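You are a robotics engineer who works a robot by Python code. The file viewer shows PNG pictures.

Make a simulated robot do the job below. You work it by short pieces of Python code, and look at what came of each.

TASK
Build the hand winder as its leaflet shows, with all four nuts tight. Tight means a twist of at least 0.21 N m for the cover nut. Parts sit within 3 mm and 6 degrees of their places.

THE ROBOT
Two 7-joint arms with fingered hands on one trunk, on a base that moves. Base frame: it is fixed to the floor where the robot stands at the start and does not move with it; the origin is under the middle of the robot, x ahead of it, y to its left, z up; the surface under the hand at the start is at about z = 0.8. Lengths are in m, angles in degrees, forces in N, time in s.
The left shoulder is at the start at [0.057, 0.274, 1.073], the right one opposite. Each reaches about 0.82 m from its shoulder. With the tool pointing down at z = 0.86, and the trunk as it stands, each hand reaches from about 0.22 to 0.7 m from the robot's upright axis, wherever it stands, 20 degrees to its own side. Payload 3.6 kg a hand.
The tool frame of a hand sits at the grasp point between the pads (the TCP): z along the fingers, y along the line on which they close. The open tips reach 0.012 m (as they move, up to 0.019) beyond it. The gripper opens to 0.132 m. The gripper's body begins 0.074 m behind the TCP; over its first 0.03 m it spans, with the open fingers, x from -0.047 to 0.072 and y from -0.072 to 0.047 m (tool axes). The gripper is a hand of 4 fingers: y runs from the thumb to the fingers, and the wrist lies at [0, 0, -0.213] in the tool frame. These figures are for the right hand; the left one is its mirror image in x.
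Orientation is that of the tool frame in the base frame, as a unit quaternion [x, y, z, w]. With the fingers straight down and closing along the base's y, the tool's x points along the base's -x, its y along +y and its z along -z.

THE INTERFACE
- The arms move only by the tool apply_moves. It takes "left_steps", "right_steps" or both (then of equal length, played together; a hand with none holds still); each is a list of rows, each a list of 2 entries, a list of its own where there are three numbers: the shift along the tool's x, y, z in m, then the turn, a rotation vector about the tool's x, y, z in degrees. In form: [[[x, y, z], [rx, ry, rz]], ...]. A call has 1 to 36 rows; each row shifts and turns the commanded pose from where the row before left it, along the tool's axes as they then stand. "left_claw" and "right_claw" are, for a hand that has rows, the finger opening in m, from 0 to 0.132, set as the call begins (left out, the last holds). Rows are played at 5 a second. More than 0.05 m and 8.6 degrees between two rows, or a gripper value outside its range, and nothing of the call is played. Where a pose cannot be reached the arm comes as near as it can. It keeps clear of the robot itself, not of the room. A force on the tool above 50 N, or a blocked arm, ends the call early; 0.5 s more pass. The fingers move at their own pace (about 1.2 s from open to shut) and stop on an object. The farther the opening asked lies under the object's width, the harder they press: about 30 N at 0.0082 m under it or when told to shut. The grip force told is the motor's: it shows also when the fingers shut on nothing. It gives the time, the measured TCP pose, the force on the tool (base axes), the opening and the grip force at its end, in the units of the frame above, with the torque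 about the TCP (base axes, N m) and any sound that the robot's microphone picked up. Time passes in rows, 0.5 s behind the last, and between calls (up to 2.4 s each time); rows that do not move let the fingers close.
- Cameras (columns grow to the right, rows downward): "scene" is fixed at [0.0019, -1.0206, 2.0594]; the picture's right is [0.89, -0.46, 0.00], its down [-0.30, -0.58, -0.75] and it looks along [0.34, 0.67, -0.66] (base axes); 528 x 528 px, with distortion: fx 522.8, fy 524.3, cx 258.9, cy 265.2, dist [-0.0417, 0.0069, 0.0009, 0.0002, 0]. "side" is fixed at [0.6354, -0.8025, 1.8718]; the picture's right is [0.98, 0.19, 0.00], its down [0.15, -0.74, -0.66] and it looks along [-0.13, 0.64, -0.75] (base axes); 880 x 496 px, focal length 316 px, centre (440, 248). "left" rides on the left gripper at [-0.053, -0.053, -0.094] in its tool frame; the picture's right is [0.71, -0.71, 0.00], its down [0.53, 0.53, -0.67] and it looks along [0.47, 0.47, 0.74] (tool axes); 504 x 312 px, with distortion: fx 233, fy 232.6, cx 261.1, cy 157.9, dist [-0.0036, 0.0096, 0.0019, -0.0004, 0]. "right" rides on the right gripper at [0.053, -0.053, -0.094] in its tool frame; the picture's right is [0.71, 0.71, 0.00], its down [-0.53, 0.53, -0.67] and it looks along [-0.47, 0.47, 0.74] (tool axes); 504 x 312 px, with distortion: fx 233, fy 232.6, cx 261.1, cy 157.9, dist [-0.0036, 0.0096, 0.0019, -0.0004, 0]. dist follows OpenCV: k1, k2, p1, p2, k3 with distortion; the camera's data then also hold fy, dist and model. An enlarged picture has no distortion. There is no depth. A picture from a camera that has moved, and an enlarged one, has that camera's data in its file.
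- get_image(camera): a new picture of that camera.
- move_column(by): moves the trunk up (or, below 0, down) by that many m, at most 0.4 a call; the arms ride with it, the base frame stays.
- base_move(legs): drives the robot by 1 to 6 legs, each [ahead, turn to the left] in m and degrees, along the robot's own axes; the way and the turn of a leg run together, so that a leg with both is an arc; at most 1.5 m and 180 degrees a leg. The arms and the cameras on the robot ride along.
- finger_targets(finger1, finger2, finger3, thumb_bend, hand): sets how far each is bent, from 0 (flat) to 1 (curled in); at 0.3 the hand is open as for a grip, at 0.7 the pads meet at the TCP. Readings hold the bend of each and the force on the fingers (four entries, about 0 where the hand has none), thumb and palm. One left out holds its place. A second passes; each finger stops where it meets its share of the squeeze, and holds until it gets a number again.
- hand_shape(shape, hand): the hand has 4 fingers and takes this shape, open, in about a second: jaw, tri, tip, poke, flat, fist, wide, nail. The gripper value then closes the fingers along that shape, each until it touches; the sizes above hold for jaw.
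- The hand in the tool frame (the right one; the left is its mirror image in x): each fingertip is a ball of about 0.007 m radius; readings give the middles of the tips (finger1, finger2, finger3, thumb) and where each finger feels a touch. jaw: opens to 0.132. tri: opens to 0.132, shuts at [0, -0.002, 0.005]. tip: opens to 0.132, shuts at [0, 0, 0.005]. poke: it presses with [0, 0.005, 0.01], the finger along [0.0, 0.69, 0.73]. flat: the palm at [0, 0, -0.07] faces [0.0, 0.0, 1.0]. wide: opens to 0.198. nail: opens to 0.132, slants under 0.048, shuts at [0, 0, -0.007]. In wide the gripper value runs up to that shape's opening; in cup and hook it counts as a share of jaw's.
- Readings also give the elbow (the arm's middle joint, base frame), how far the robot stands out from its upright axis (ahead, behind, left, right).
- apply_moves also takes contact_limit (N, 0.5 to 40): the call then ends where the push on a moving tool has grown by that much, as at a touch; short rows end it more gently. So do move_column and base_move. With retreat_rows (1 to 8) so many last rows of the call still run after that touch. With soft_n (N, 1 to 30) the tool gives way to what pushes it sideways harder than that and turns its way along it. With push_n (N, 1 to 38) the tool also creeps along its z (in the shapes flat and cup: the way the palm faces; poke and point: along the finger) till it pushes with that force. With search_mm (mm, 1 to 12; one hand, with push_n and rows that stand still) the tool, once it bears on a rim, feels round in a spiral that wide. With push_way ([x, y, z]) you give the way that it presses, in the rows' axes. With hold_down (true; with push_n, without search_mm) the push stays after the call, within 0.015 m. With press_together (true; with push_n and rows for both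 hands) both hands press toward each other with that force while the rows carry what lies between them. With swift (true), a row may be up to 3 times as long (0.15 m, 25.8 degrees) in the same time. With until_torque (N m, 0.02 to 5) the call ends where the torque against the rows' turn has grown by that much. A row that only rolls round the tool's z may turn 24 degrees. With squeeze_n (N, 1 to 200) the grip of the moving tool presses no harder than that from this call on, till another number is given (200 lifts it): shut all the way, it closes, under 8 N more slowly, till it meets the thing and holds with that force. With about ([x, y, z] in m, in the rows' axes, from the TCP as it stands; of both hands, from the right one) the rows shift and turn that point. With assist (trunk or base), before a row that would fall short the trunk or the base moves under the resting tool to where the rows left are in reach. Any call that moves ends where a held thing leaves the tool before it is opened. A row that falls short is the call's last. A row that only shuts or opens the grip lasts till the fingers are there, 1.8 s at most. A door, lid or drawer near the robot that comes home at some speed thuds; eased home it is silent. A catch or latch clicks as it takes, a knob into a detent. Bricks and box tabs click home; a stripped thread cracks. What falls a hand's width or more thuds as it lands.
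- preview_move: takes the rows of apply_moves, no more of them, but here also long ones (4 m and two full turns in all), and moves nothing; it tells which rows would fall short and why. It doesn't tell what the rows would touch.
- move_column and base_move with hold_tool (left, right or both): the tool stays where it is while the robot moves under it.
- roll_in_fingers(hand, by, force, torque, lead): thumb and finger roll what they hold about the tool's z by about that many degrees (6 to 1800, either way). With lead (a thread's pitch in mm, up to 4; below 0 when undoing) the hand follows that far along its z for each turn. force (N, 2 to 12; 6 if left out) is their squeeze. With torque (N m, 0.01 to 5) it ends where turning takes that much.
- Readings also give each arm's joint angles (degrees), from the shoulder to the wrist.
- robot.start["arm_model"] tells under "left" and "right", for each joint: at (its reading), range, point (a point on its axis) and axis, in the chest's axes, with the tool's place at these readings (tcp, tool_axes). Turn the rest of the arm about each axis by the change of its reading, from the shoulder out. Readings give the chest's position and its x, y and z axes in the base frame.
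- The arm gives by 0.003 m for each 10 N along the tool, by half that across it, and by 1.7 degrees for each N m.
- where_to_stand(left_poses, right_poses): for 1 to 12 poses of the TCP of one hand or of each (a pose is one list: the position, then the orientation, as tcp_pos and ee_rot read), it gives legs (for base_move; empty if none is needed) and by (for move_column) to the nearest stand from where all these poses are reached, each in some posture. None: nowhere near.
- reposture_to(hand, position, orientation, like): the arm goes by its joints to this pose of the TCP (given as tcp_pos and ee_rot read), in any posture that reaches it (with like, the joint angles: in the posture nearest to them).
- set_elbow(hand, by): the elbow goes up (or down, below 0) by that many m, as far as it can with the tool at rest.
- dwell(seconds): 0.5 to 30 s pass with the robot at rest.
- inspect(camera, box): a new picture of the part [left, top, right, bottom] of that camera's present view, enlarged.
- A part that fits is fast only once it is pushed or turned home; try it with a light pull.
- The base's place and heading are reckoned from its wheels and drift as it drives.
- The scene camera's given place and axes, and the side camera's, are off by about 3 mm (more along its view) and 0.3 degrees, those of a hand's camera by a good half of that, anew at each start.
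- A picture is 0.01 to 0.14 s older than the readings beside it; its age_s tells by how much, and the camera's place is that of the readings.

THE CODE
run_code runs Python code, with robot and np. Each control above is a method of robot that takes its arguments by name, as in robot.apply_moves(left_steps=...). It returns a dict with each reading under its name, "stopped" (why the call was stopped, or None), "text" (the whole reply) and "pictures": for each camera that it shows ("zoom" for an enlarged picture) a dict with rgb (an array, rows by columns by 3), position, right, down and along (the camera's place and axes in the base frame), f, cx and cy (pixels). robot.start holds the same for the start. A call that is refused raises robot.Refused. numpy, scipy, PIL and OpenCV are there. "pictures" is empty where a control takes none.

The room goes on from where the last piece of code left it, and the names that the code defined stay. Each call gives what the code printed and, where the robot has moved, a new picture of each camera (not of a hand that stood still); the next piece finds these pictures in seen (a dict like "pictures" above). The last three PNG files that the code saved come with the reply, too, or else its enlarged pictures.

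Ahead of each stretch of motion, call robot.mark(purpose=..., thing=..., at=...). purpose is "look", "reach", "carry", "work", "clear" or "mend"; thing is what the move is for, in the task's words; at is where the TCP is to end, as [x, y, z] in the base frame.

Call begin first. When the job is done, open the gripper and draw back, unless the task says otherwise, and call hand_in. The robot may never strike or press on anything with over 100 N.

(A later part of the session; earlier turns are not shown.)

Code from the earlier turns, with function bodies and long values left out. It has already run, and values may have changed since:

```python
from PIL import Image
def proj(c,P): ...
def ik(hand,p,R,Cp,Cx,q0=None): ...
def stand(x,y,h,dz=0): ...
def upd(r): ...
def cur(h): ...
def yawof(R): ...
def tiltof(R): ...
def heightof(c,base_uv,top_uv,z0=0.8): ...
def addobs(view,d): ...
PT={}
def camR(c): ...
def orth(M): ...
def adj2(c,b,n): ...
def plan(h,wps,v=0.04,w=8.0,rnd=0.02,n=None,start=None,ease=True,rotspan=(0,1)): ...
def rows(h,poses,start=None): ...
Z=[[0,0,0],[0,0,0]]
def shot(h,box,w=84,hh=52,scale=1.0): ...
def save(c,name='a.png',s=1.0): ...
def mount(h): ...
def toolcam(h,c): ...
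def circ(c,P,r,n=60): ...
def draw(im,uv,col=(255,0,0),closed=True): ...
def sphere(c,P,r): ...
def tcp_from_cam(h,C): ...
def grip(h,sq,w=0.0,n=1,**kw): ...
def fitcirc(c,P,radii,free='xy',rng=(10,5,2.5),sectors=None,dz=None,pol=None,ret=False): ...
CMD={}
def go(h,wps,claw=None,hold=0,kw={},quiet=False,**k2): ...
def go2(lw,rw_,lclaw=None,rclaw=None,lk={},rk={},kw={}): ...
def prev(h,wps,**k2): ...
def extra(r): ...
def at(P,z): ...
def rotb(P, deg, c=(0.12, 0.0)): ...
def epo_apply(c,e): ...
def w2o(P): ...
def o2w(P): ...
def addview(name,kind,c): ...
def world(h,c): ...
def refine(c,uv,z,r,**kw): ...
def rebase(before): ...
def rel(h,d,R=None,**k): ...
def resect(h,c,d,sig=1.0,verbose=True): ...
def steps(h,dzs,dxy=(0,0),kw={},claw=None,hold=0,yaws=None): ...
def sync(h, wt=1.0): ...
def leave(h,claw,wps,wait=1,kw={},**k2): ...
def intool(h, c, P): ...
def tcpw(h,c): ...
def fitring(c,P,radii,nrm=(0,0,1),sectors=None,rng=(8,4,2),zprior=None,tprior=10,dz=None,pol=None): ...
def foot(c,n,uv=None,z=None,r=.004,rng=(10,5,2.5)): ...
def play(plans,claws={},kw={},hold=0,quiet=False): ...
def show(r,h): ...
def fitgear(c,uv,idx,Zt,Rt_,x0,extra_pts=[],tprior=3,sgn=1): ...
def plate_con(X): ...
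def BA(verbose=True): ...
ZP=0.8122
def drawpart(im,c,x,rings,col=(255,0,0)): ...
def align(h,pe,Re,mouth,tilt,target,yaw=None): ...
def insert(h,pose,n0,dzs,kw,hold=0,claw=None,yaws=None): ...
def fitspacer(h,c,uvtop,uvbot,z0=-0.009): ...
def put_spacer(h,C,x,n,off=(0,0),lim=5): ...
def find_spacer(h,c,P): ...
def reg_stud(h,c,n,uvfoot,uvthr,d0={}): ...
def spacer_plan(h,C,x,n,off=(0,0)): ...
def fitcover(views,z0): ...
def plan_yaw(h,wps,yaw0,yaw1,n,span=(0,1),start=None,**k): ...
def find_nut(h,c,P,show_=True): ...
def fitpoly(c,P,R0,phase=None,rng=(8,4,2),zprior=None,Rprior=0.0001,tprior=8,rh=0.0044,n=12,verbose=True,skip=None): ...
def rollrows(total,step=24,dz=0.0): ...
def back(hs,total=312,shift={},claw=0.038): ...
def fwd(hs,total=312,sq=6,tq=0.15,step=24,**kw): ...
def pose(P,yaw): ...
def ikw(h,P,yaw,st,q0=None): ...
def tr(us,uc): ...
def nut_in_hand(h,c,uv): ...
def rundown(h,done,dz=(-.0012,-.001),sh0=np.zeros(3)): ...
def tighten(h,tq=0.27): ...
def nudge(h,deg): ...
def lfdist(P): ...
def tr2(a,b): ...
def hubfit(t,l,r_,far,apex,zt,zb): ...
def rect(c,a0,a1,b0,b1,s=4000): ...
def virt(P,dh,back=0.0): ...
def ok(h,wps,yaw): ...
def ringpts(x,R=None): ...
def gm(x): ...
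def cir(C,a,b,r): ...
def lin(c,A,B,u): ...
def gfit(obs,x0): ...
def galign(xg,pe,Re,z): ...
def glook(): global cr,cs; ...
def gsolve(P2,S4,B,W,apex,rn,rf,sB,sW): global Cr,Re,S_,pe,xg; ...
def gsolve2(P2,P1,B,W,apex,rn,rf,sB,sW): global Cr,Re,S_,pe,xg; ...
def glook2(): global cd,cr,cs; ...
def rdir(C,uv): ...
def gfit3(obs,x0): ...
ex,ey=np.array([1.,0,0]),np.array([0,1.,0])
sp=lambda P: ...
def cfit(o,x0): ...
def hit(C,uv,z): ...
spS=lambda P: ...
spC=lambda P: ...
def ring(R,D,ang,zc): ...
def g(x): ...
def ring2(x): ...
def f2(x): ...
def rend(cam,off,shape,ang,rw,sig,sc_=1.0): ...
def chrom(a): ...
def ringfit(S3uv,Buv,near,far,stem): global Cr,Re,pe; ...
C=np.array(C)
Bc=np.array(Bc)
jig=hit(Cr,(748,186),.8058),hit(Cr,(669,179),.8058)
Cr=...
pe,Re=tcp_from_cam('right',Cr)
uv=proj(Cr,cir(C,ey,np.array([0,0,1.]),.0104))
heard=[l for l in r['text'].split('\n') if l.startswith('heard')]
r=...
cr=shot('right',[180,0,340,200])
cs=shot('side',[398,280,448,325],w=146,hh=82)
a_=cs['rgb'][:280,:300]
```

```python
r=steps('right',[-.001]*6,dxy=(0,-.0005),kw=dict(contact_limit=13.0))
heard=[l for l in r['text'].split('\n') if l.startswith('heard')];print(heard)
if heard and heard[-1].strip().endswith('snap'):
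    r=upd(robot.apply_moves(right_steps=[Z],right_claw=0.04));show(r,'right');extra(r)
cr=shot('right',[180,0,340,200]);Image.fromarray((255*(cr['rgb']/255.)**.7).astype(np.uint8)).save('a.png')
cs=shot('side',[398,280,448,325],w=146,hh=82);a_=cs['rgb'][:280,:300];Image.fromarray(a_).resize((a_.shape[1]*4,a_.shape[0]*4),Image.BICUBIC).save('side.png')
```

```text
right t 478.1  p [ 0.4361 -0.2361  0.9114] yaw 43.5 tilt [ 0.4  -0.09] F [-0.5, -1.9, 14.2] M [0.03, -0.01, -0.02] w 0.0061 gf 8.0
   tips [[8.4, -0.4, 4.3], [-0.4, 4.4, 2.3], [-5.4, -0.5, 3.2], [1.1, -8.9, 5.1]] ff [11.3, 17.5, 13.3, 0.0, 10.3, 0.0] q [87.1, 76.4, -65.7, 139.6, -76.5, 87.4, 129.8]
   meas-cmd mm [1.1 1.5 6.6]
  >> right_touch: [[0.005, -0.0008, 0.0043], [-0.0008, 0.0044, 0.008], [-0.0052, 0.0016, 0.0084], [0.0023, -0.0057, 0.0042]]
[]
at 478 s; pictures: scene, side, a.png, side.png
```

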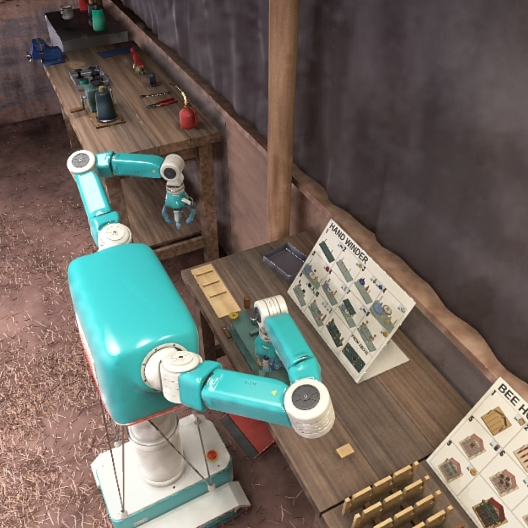

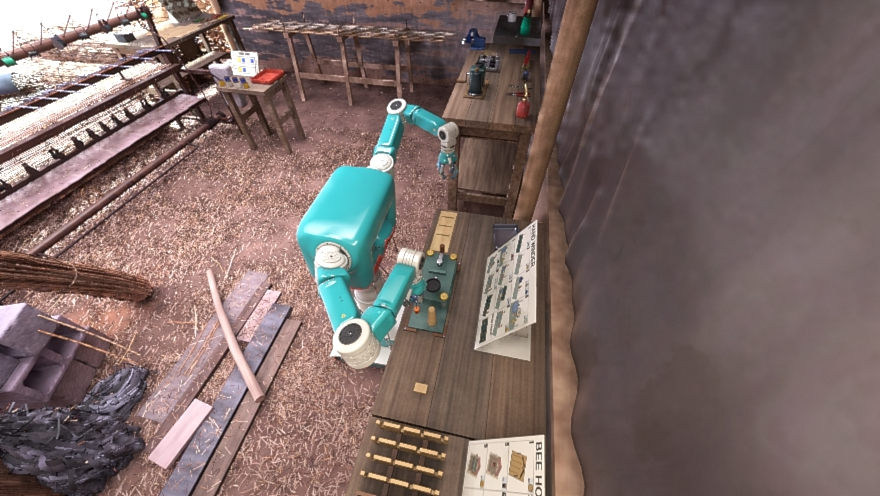

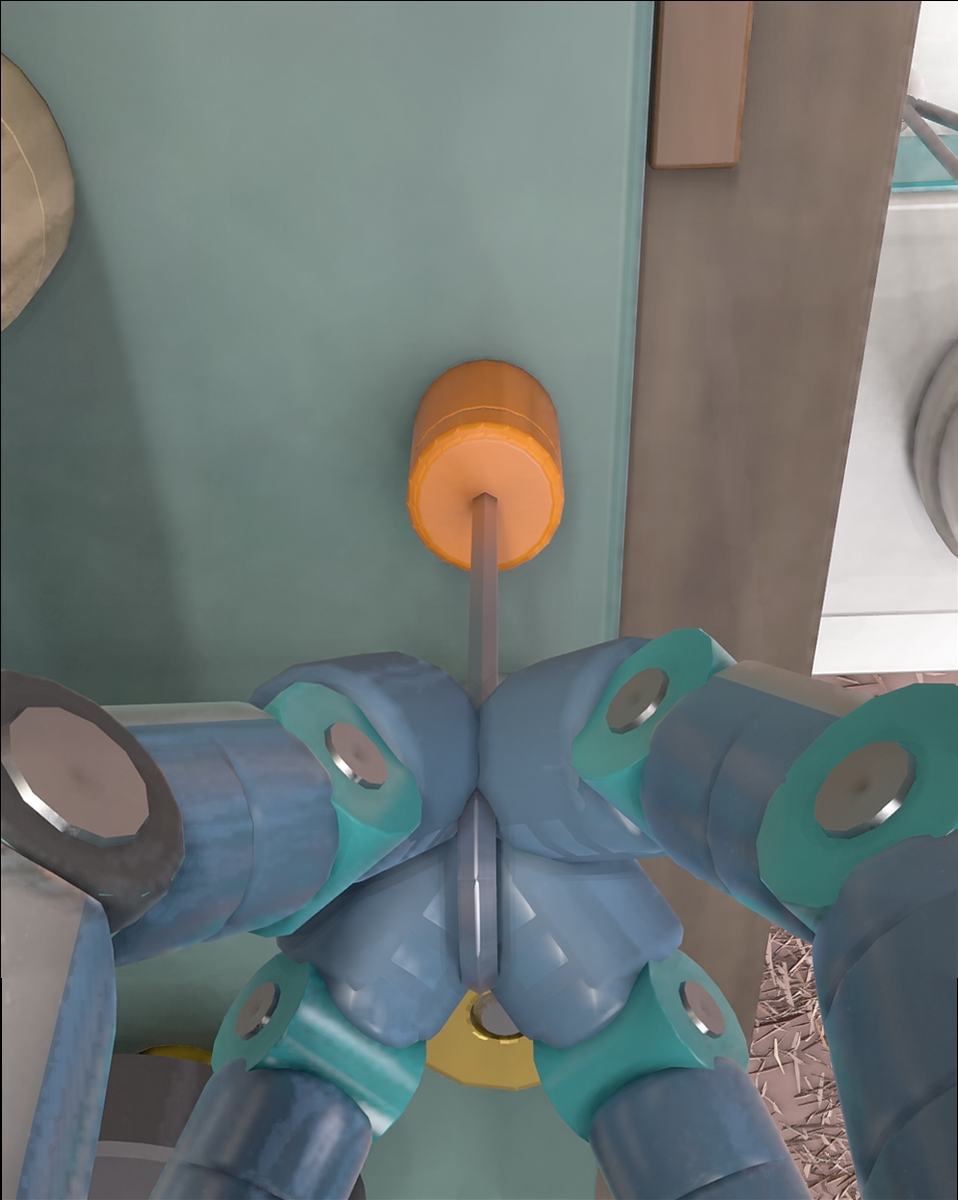

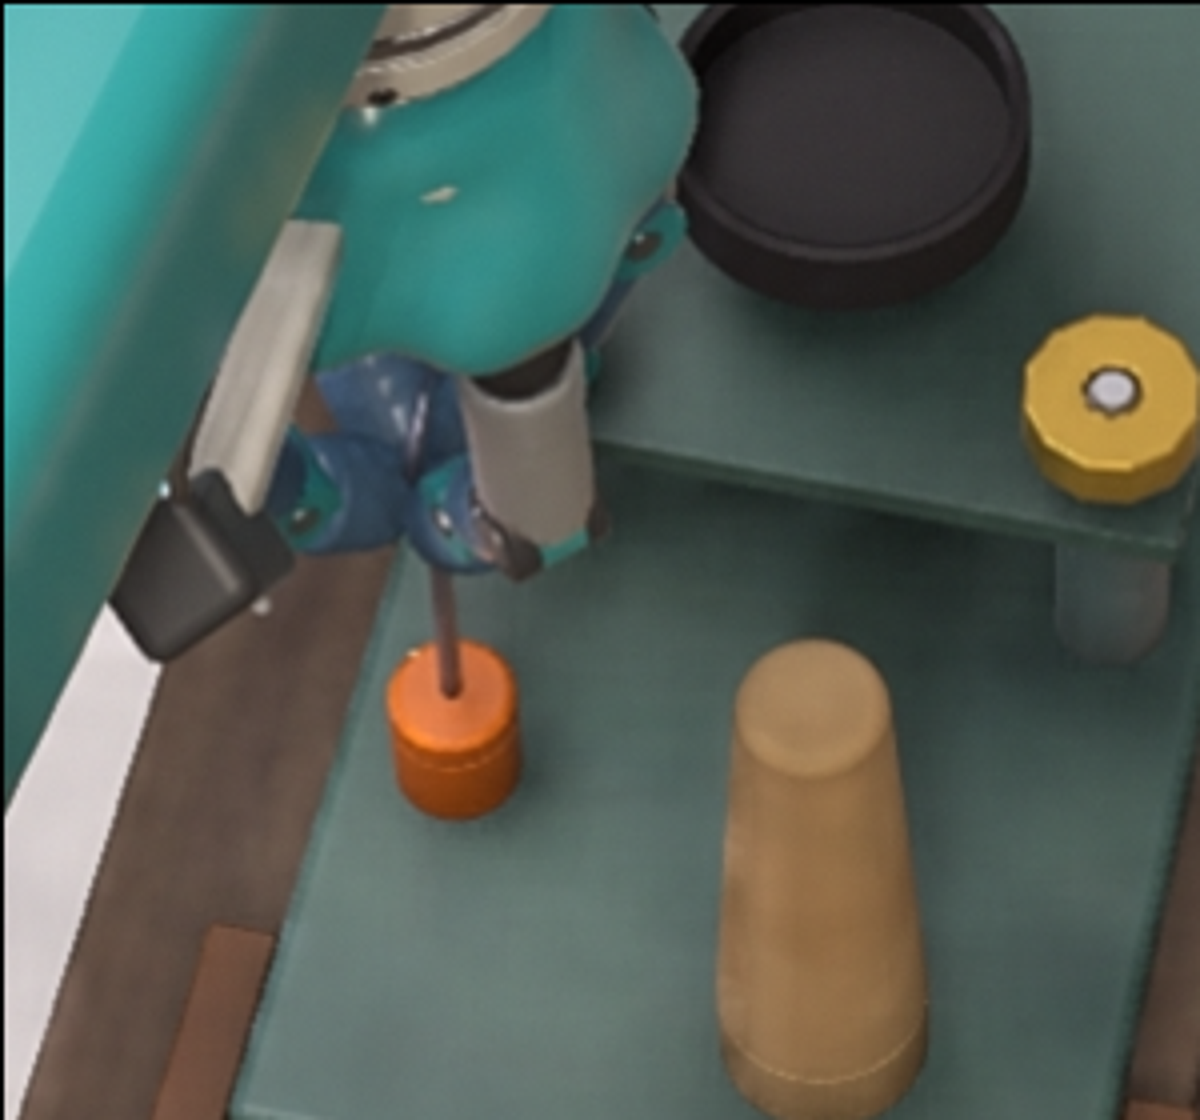

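```python
p,R=CMD['right']
r=play({'right':[(p+[-.0001*i,-.0004*i,0],R) for i in (1,2,3)]},{},{},hold=1)
heard=[l for l in r['text'].split('\n') if l.startswith('heard')];print(heard)
if heard and heard[-1].strip().endswith('snap'):
    r=steps('right',[.004],claw=0.04)
cr=shot('right',[180,0,340,200]);Image.fromarray((255*(cr['rgb']/255.)**.7).astype(np.uint8)).save('a.png')
cs=shot('side',[398,280,448,325],w=146,hh=82);a_=cs['rgb'][:280,:300];Image.fromarray(a_).resize((a_.shape[1]*4,a_.shape[0]*4),Image.BICUBIC).save('side.png')
```

```text
right t 478.9  p [ 0.4363 -0.2365  0.9113] yaw 43.7 tilt [ 0.4  -0.08] F [0.0, -1.7, 13.7] M [0.04, -0.02, -0.01] w 0.0066 gf 8.0
   tips [[8.4, -0.4, 4.3], [-0.4, 4.4, 2.3], [-5.4, -0.5, 3.2], [1.1, -8.9, 5.1]] ff [11.0, 17.7, 13.2, 0.1, 10.0, 0.0] q [87.0, 76.5, -65.7, 139.6, -76.5, 87.4, 129.7]
   meas-cmd mm [1.6 2.3 6.5]
  >> right_touch: [[0.004, -0.0011, 0.0039], [-0.0016, 0.0041, 0.0075], [-0.0052, 0.0028, 0.008], [0.0021, -0.0059, 0.0035]]
[]
at 479 s; pictures: scene, side, a.png, side.png
```

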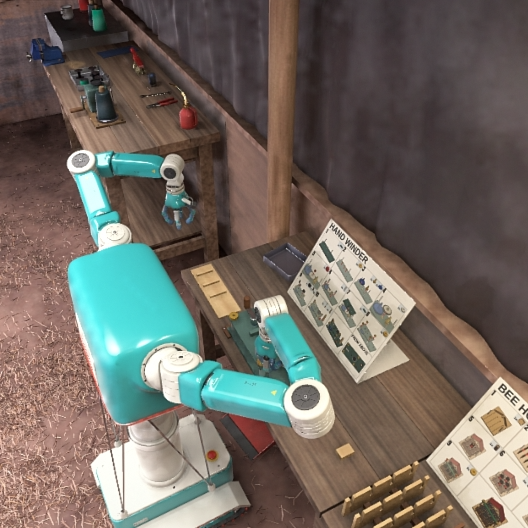

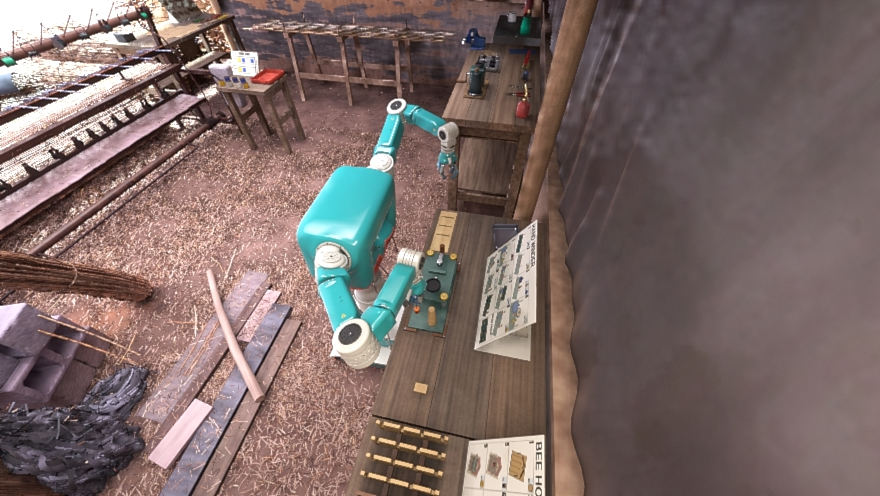

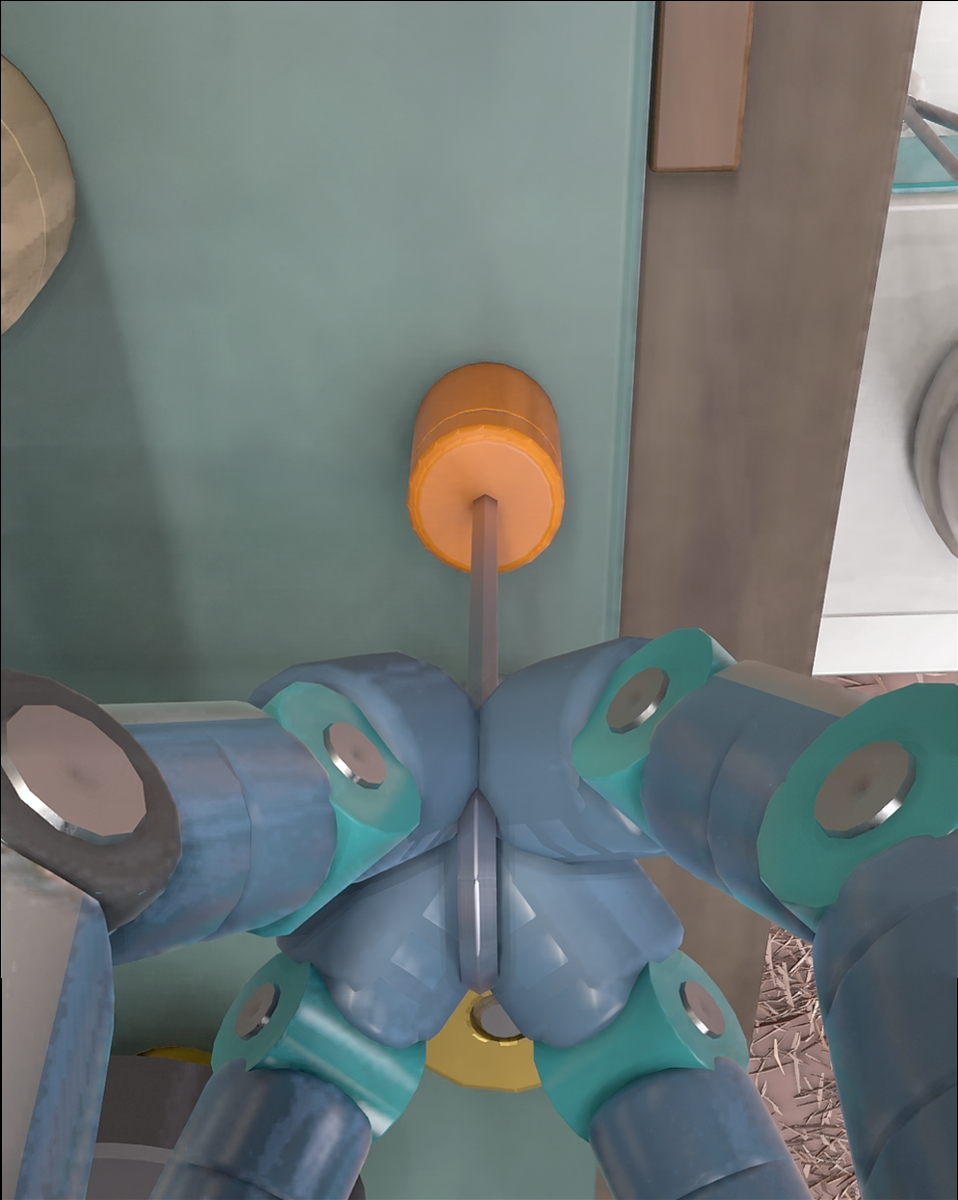

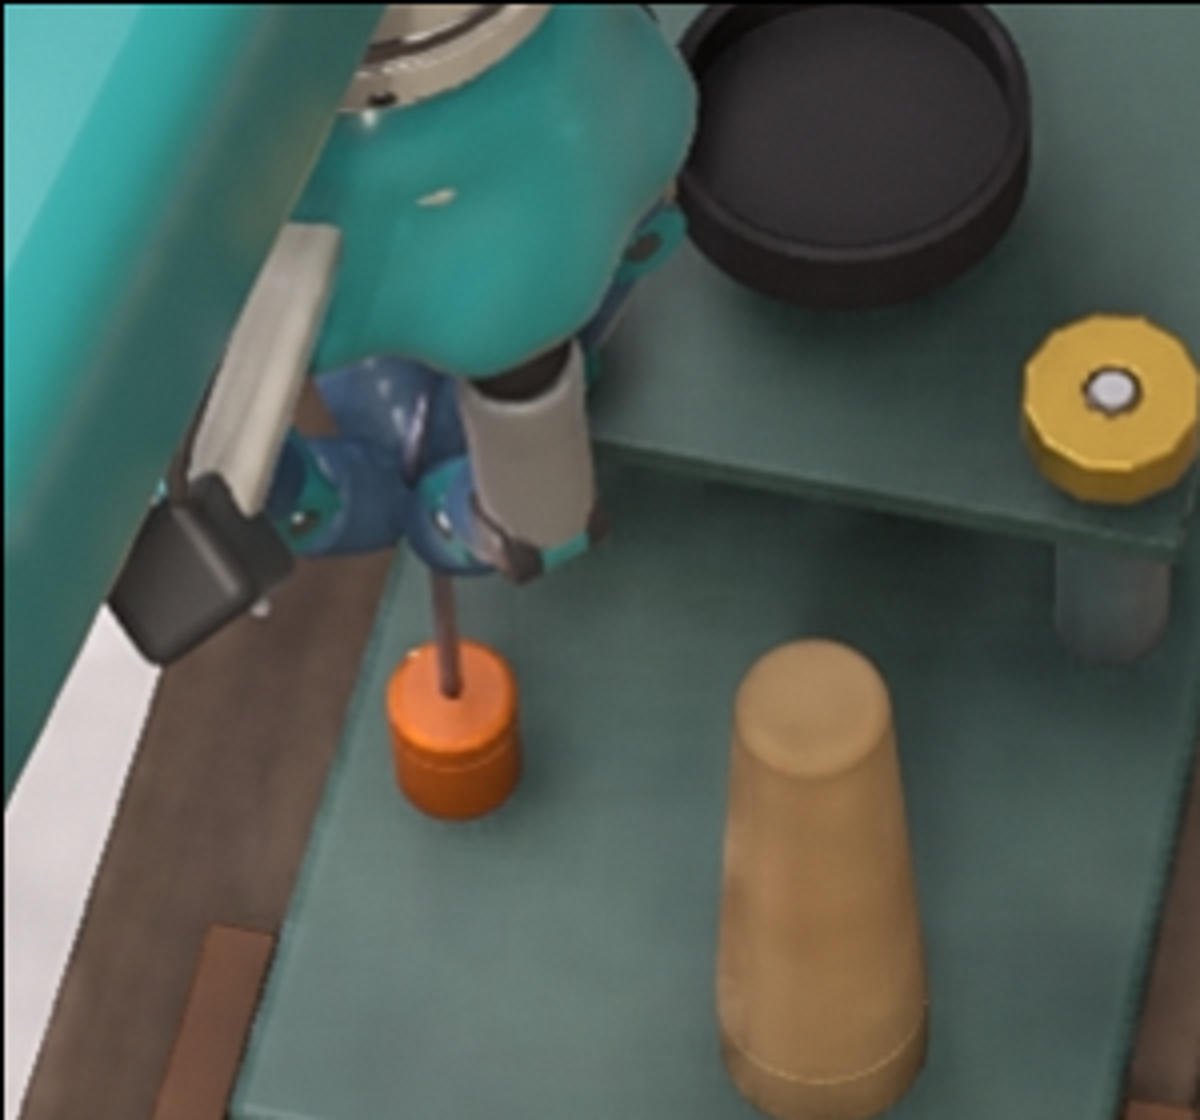

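```python
Cr=resect('right',cr,{tuple(jig[0]):np.array([739,170]),tuple(jig[1]):np.array([652,170]),tuple(at(PT['S3'],.8785)):np.array([502,1016])},2.0);pe,Re=tcp_from_cam('right',Cr);print(pe,yawof(Re),tiltof(Re))
print('seated would show: B',proj(Cr,Bc),'apex',proj(Cr,cir(np.array(at(PT['P1'],ZP+.0005)),ex,ey,.01))[:,1].min())
uv=proj(Cr,cir(C,ey,np.array([0,0,1.]),.0104));print('far end',uv[uv[:,1].argmax()])
for nm,d in(('+1mm y',[0,.001,0]),('+1mm z',[0,0,.001]),('+1mm x',[.001,0,0])):
    print(nm,'B',(proj(Cr,Bc+d)-proj(Cr,Bc)).round(1),'far',(proj(Cr,C+d+[0,.007,.007])-proj(Cr,C+[0,.007,.007])).round(1),'mouth',(proj(Cr,Bc+d-[0,.01,.021])-proj(Cr,Bc-[0,.01,.021])).round(1))
im=(255*(cr['rgb']/255.)**.7).astype(np.uint8);Image.fromarray(im[320:620,340:640]).resize((900,900),Image.BICUBIC).save('b.png')
```

```text
resect [-0.1  0.4 -2.1] [-0.01 -0.09  0.08] res [-2.2 -0.2  0.3  1.1  1.5 -1.4]
[ 0.435  -0.2354  0.9092] 43.73507513345916 [0.5172 0.0054]
seated would show: B [484.6188 497.9688] apex 356.7079189308555
far end [480.8491 980.7162]
+1mm y B [0.2 7.6] far [0.3 8.4] mouth [0.2 7.7]
+1mm z B [-0.1  3.4] far [-0.1  8. ] mouth [-0.1  2.7]
+1mm x B [-7.9  0.2] far [-11.6   0.2] mouth [-7.6  0.2]
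at 479 s; pictures: b.png
```

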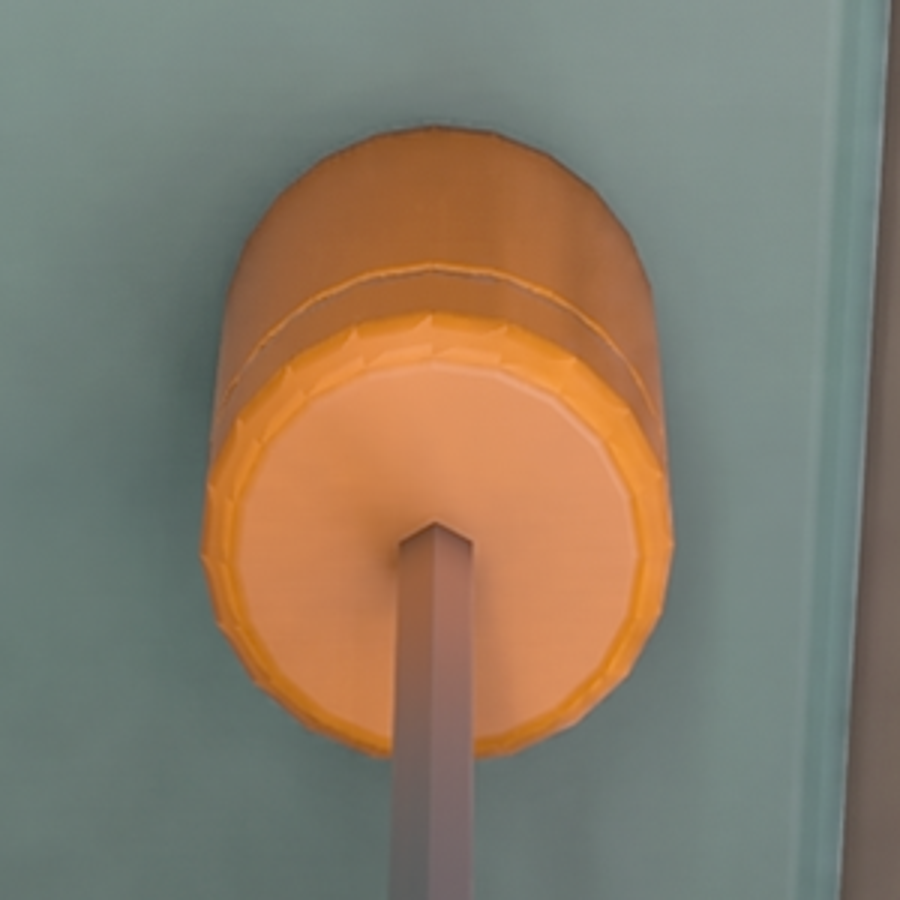

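```python
p,R=CMD['right']
r=play({'right':[(p+[0,-.0006*i,0.0003*i],R) for i in (1,2,3)]},{},{},hold=1)
heard=[l for l in r['text'].split('\n') if l.startswith('heard')];print(heard)
if heard and heard[-1].strip().endswith('snap'):
    r=steps('right',[.004],claw=0.04)
def gl():
    global cr,cs
    cr=shot('right',[180,0,340,200]);Image.fromarray((255*(cr['rgb']/255.)**.7).astype(np.uint8)).save('a.png')
    cs=shot('side',[398,280,448,325],w=146,hh=82);a_=cs['rgb'][:280,:300];Image.fromarray(a_).resize((a_.shape[1]*4,a_.shape[0]*4),Image.BICUBIC).save('side.png')
gl()
```

```text
right t 479.8  p [ 0.4354 -0.2385  0.9102] yaw 43.7 tilt [0.36 0.02] F [0.5, 0.5, 11.5] M [0.09, 0.01, -0.01] w 0.0066 gf 8.5
   tips [[8.4, -0.4, 4.3], [-0.4, 4.4, 2.3], [-5.4, -0.5, 3.2], [1.1, -8.9, 5.1]] ff [10.7, 15.7, 12.2, 0.0, 9.9, 0.0] q [86.9, 77.0, -65.6, 139.8, -76.5, 87.3, 129.3]
   meas-cmd mm [0.7 2.1 4.5]
  >> right_touch: [[0.0051, -0.0007, 0.0033], [-0.0011, 0.0048, 0.0068], [-0.0051, 0.0015, 0.0064], [0.0015, -0.0065, 0.0042]]
[]
at 480 s; pictures: scene, side, a.png, side.png
```

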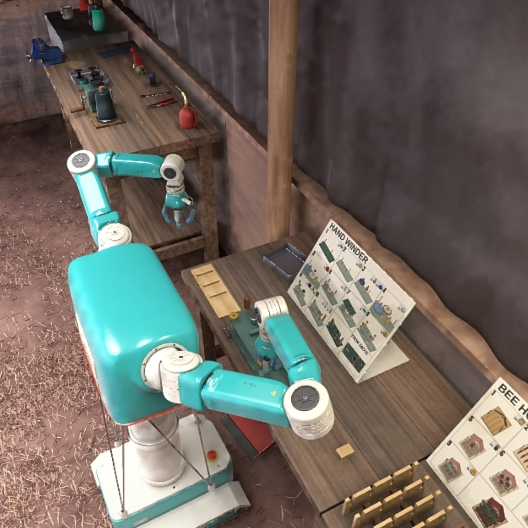

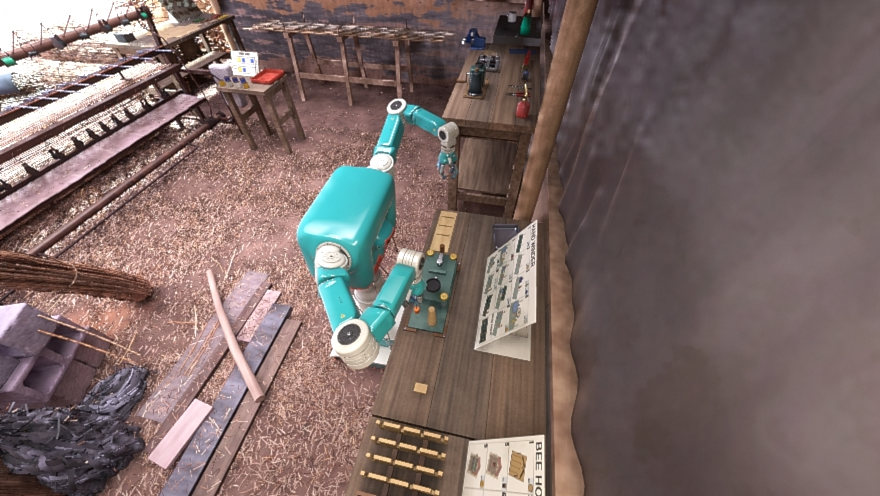

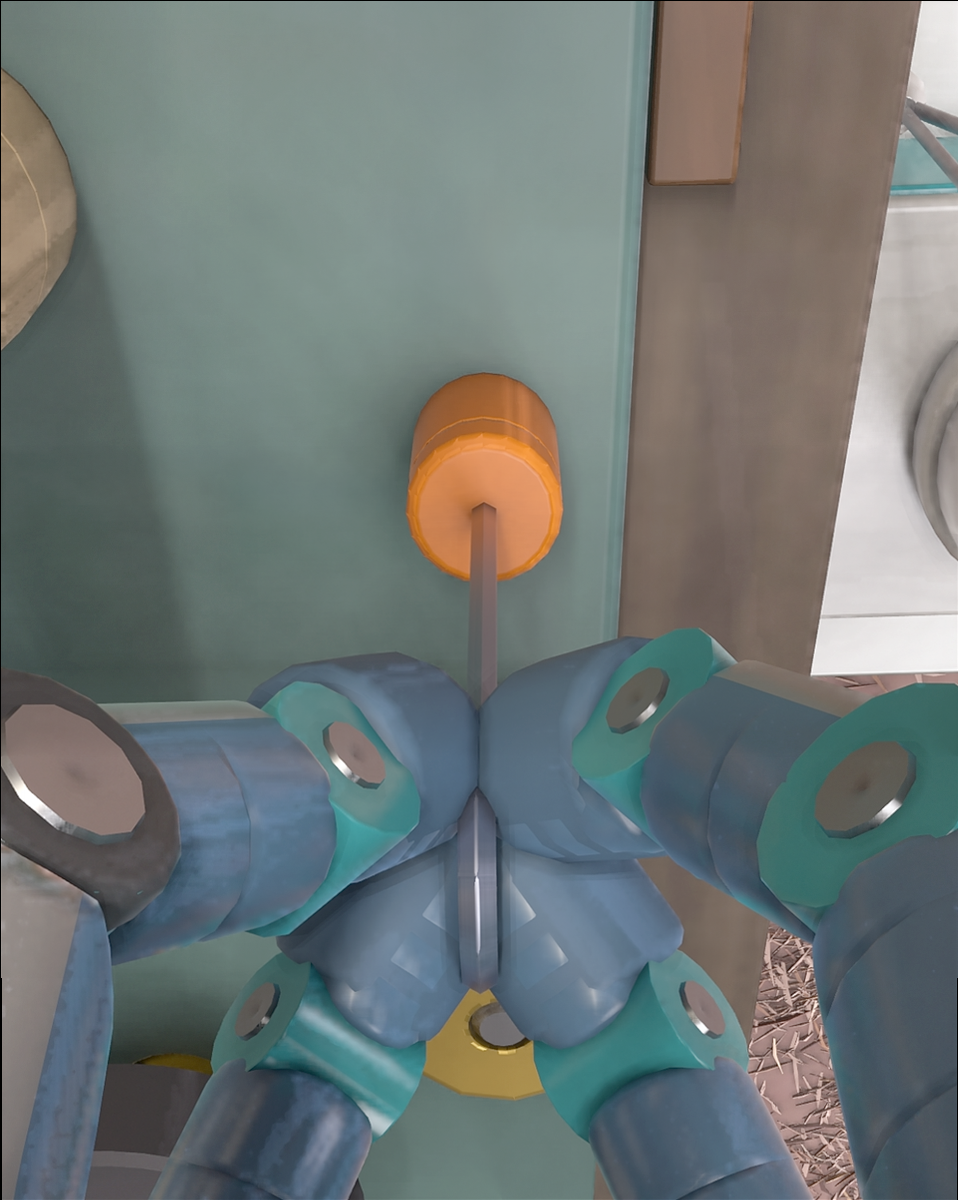

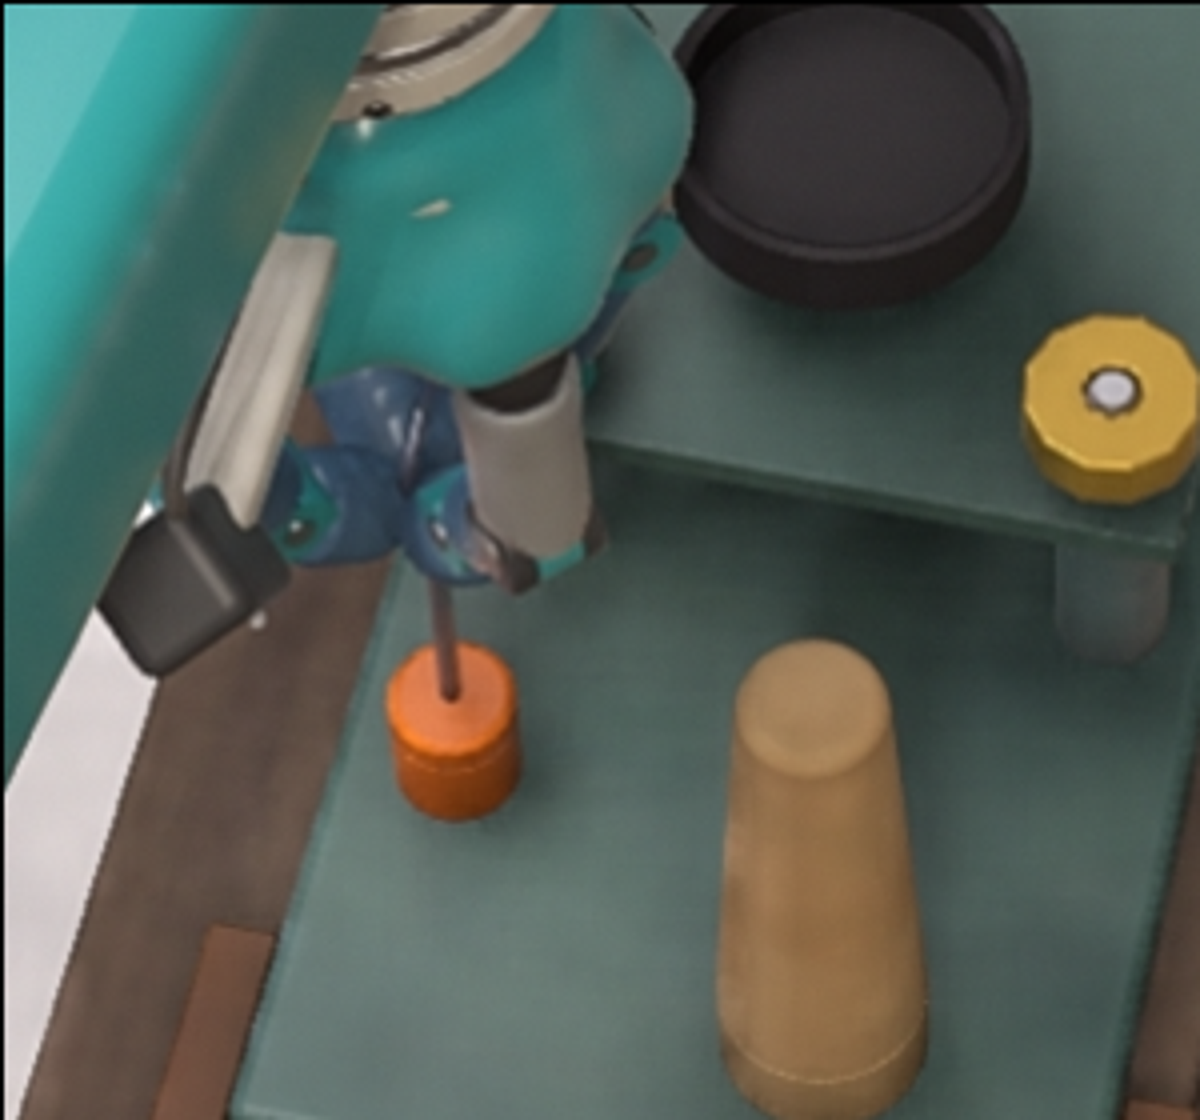

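```python
r=steps('right',[.003,.003,.003,.0025,.0015],dxy=(0,.0008))
gl()
```

```text
right t 481.2  p [ 0.4355 -0.2377  0.919 ] yaw 43.7 tilt [ 0.15 -0.06] F [0.5, -1.0, 0.0] M [0.0, 0.0, -0.01] w 0.006 gf 7.9
   tips [[9.3, 0.3, 4.1], [0.3, 4.2, 2.0], [-5.4, -0.5, 3.2], [1.1, -8.9, 5.1]] ff [10.2, 0.0, 0.0, 0.1, 9.4, 0.0] q [87.9, 77.0, -64.9, 139.2, -74.7, 88.3, 129.1]
   meas-cmd mm [0.8 2.1 0.3]
  >> right_touch: [[0.0052, -0.0012, 0.0041], -, -, [0.0021, -0.0063, 0.0033]]
at 481 s; pictures: scene, right, side, a.png, side.png
```

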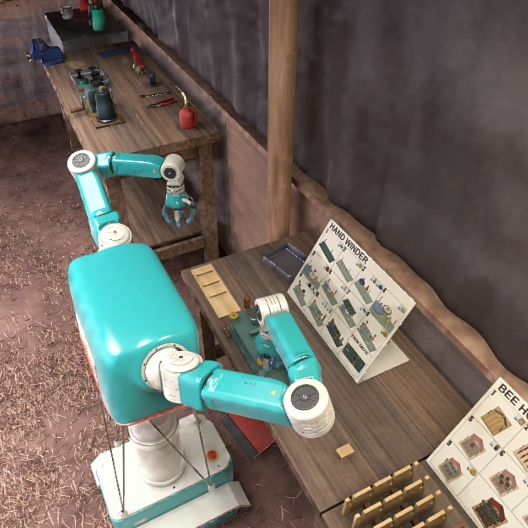

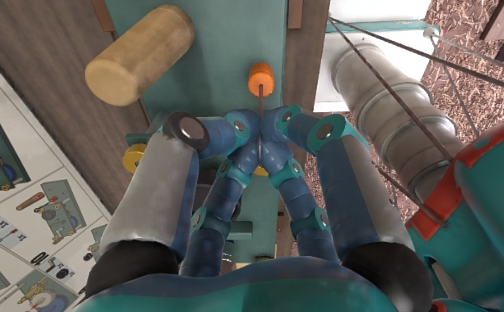

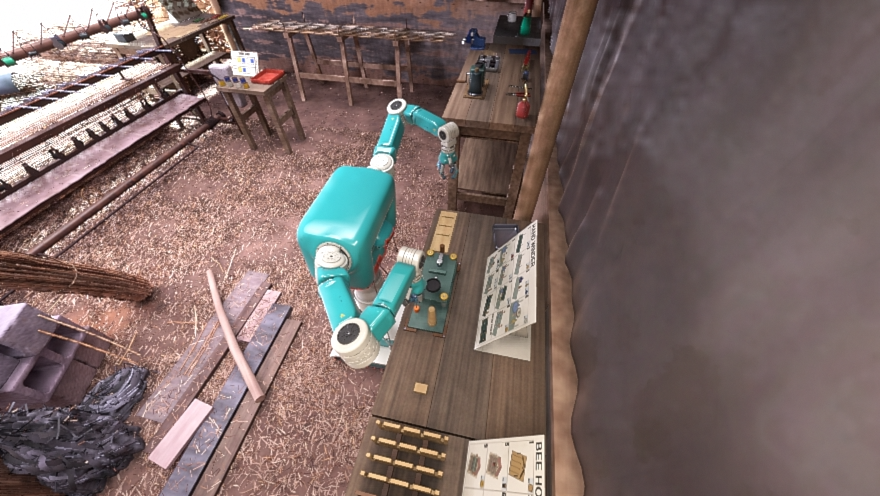

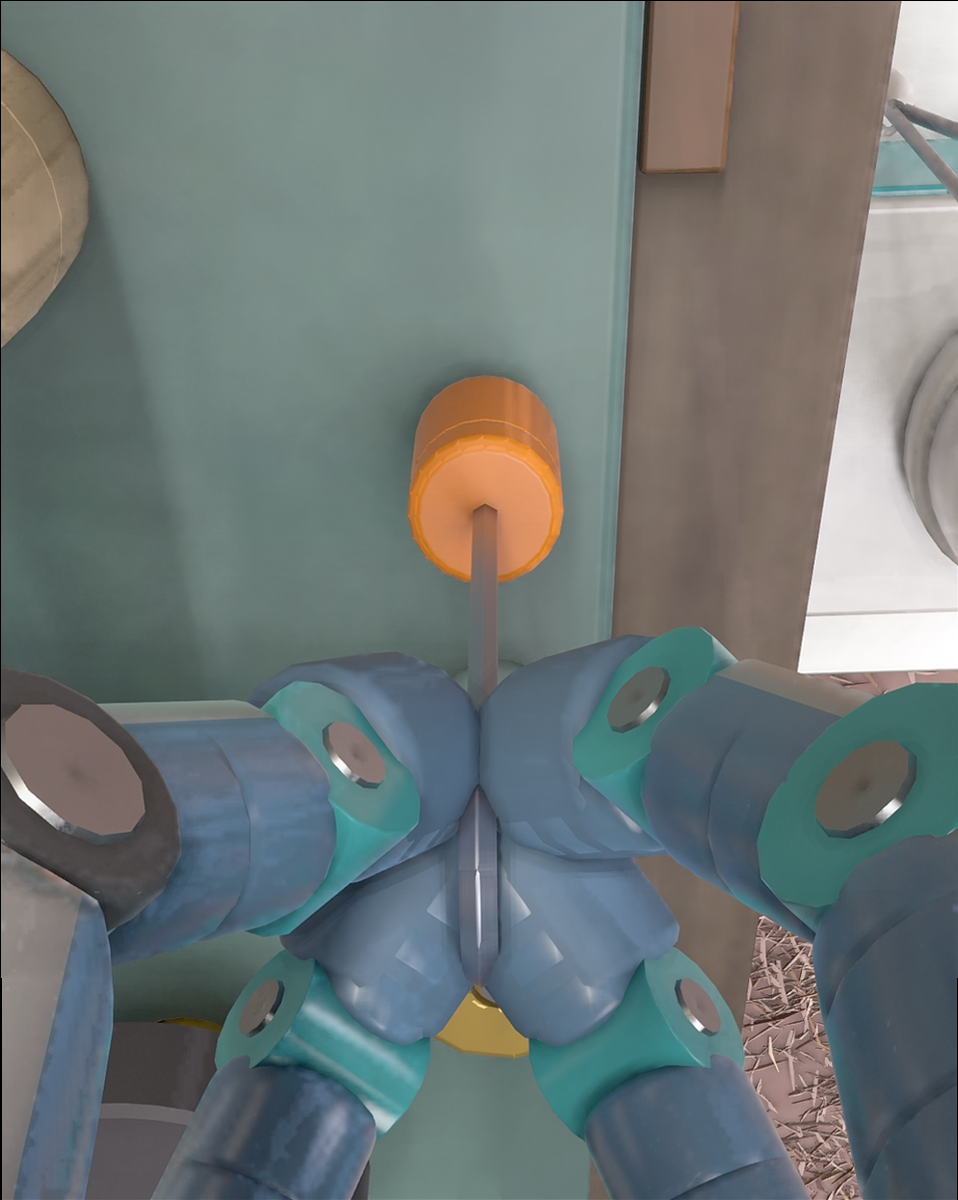

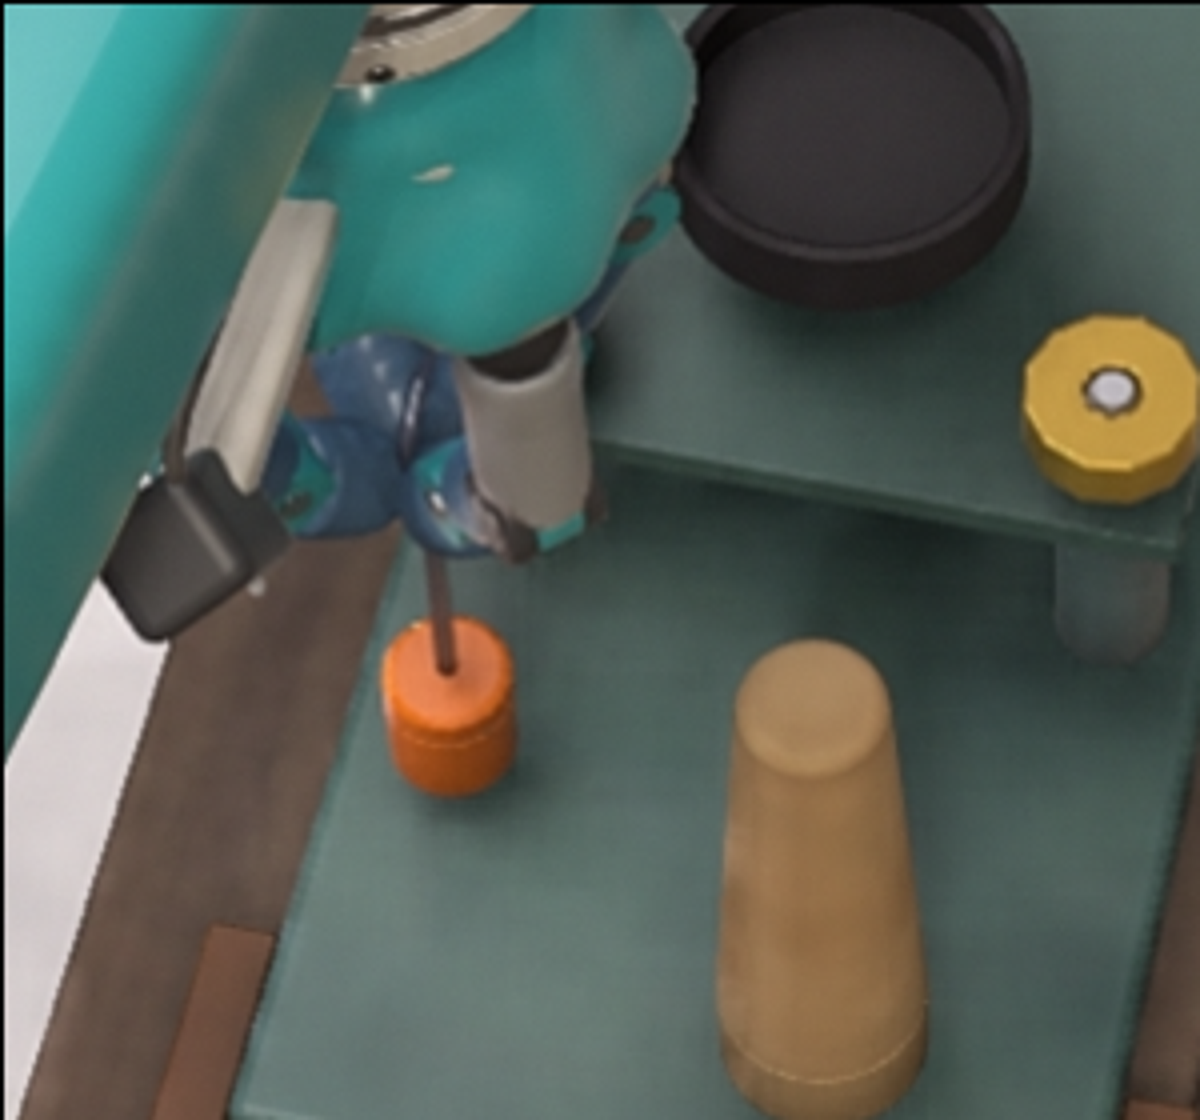

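```python
r=steps('right',[-.002]*3+[-.001]*6,kw=dict(contact_limit=8.0))
heard=[l for l in r['text'].split('\n') if l.startswith('heard')];print(heard)
if heard and heard[-1].strip().endswith('snap'):
    r=upd(robot.apply_moves(right_steps=[Z],right_claw=0.04));show(r,'right');extra(r)
gl()
```

```text
right t 483.6 STOPPED p [ 0.4363 -0.2376  0.9116] yaw 43.7 tilt [ 0.09 -0.21] F [-1.5, 0.2, 2.9] M [-0.01, 0.02, -0.01] w 0.0061 gf 8.3
   tips [[9.3, 0.3, 4.1], [0.3, 4.2, 2.0], [-5.4, -0.5, 3.2], [1.1, -8.9, 5.1]] ff [10.4, 0.1, 0.0, 0.0, 9.0, 0.0] q [86.9, 76.7, -65.4, 139.5, -76.2, 87.7, 129.4]
   meas-cmd mm [1.6 2.2 4.9]
  >> right_touch: [[0.0047, -0.0008, 0.0038], -, -, [0.0022, -0.0052, 0.0037]]
  >> heard: snap
  >> stopped in row 9 (right hand): the force on the tool changed by as much as was asked; the commanded pose now lies on the row's line, as far along as the tool got
['heard: snap']
right t 485.1  p [ 0.4347 -0.2387  0.9113] yaw 43.7 tilt [ 0.15 -0.06] F [0.3, -0.3, 0.3] M [-0.02, 0.0, -0.01] w 0.0407 gf 0.1
   tips [[25.9, 0.7, 5.2], [-0.6, 26.5, 5.3], [-26.5, -0.4, 5.3], [-0.2, -27.2, 5.1]] ff [0.0, 0.1, 0.0, 0.0, 0.0, 0.0] q [86.7, 76.8, -65.4, 139.6, -76.2, 87.7, 129.3]
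  >> left_mean force: [0.0, -0.07, -0.2]
  >> right_mean force: [-0.26, 0.19, 0.69]
at 485 s; pictures: scene, right, side, a.png, side.png
```

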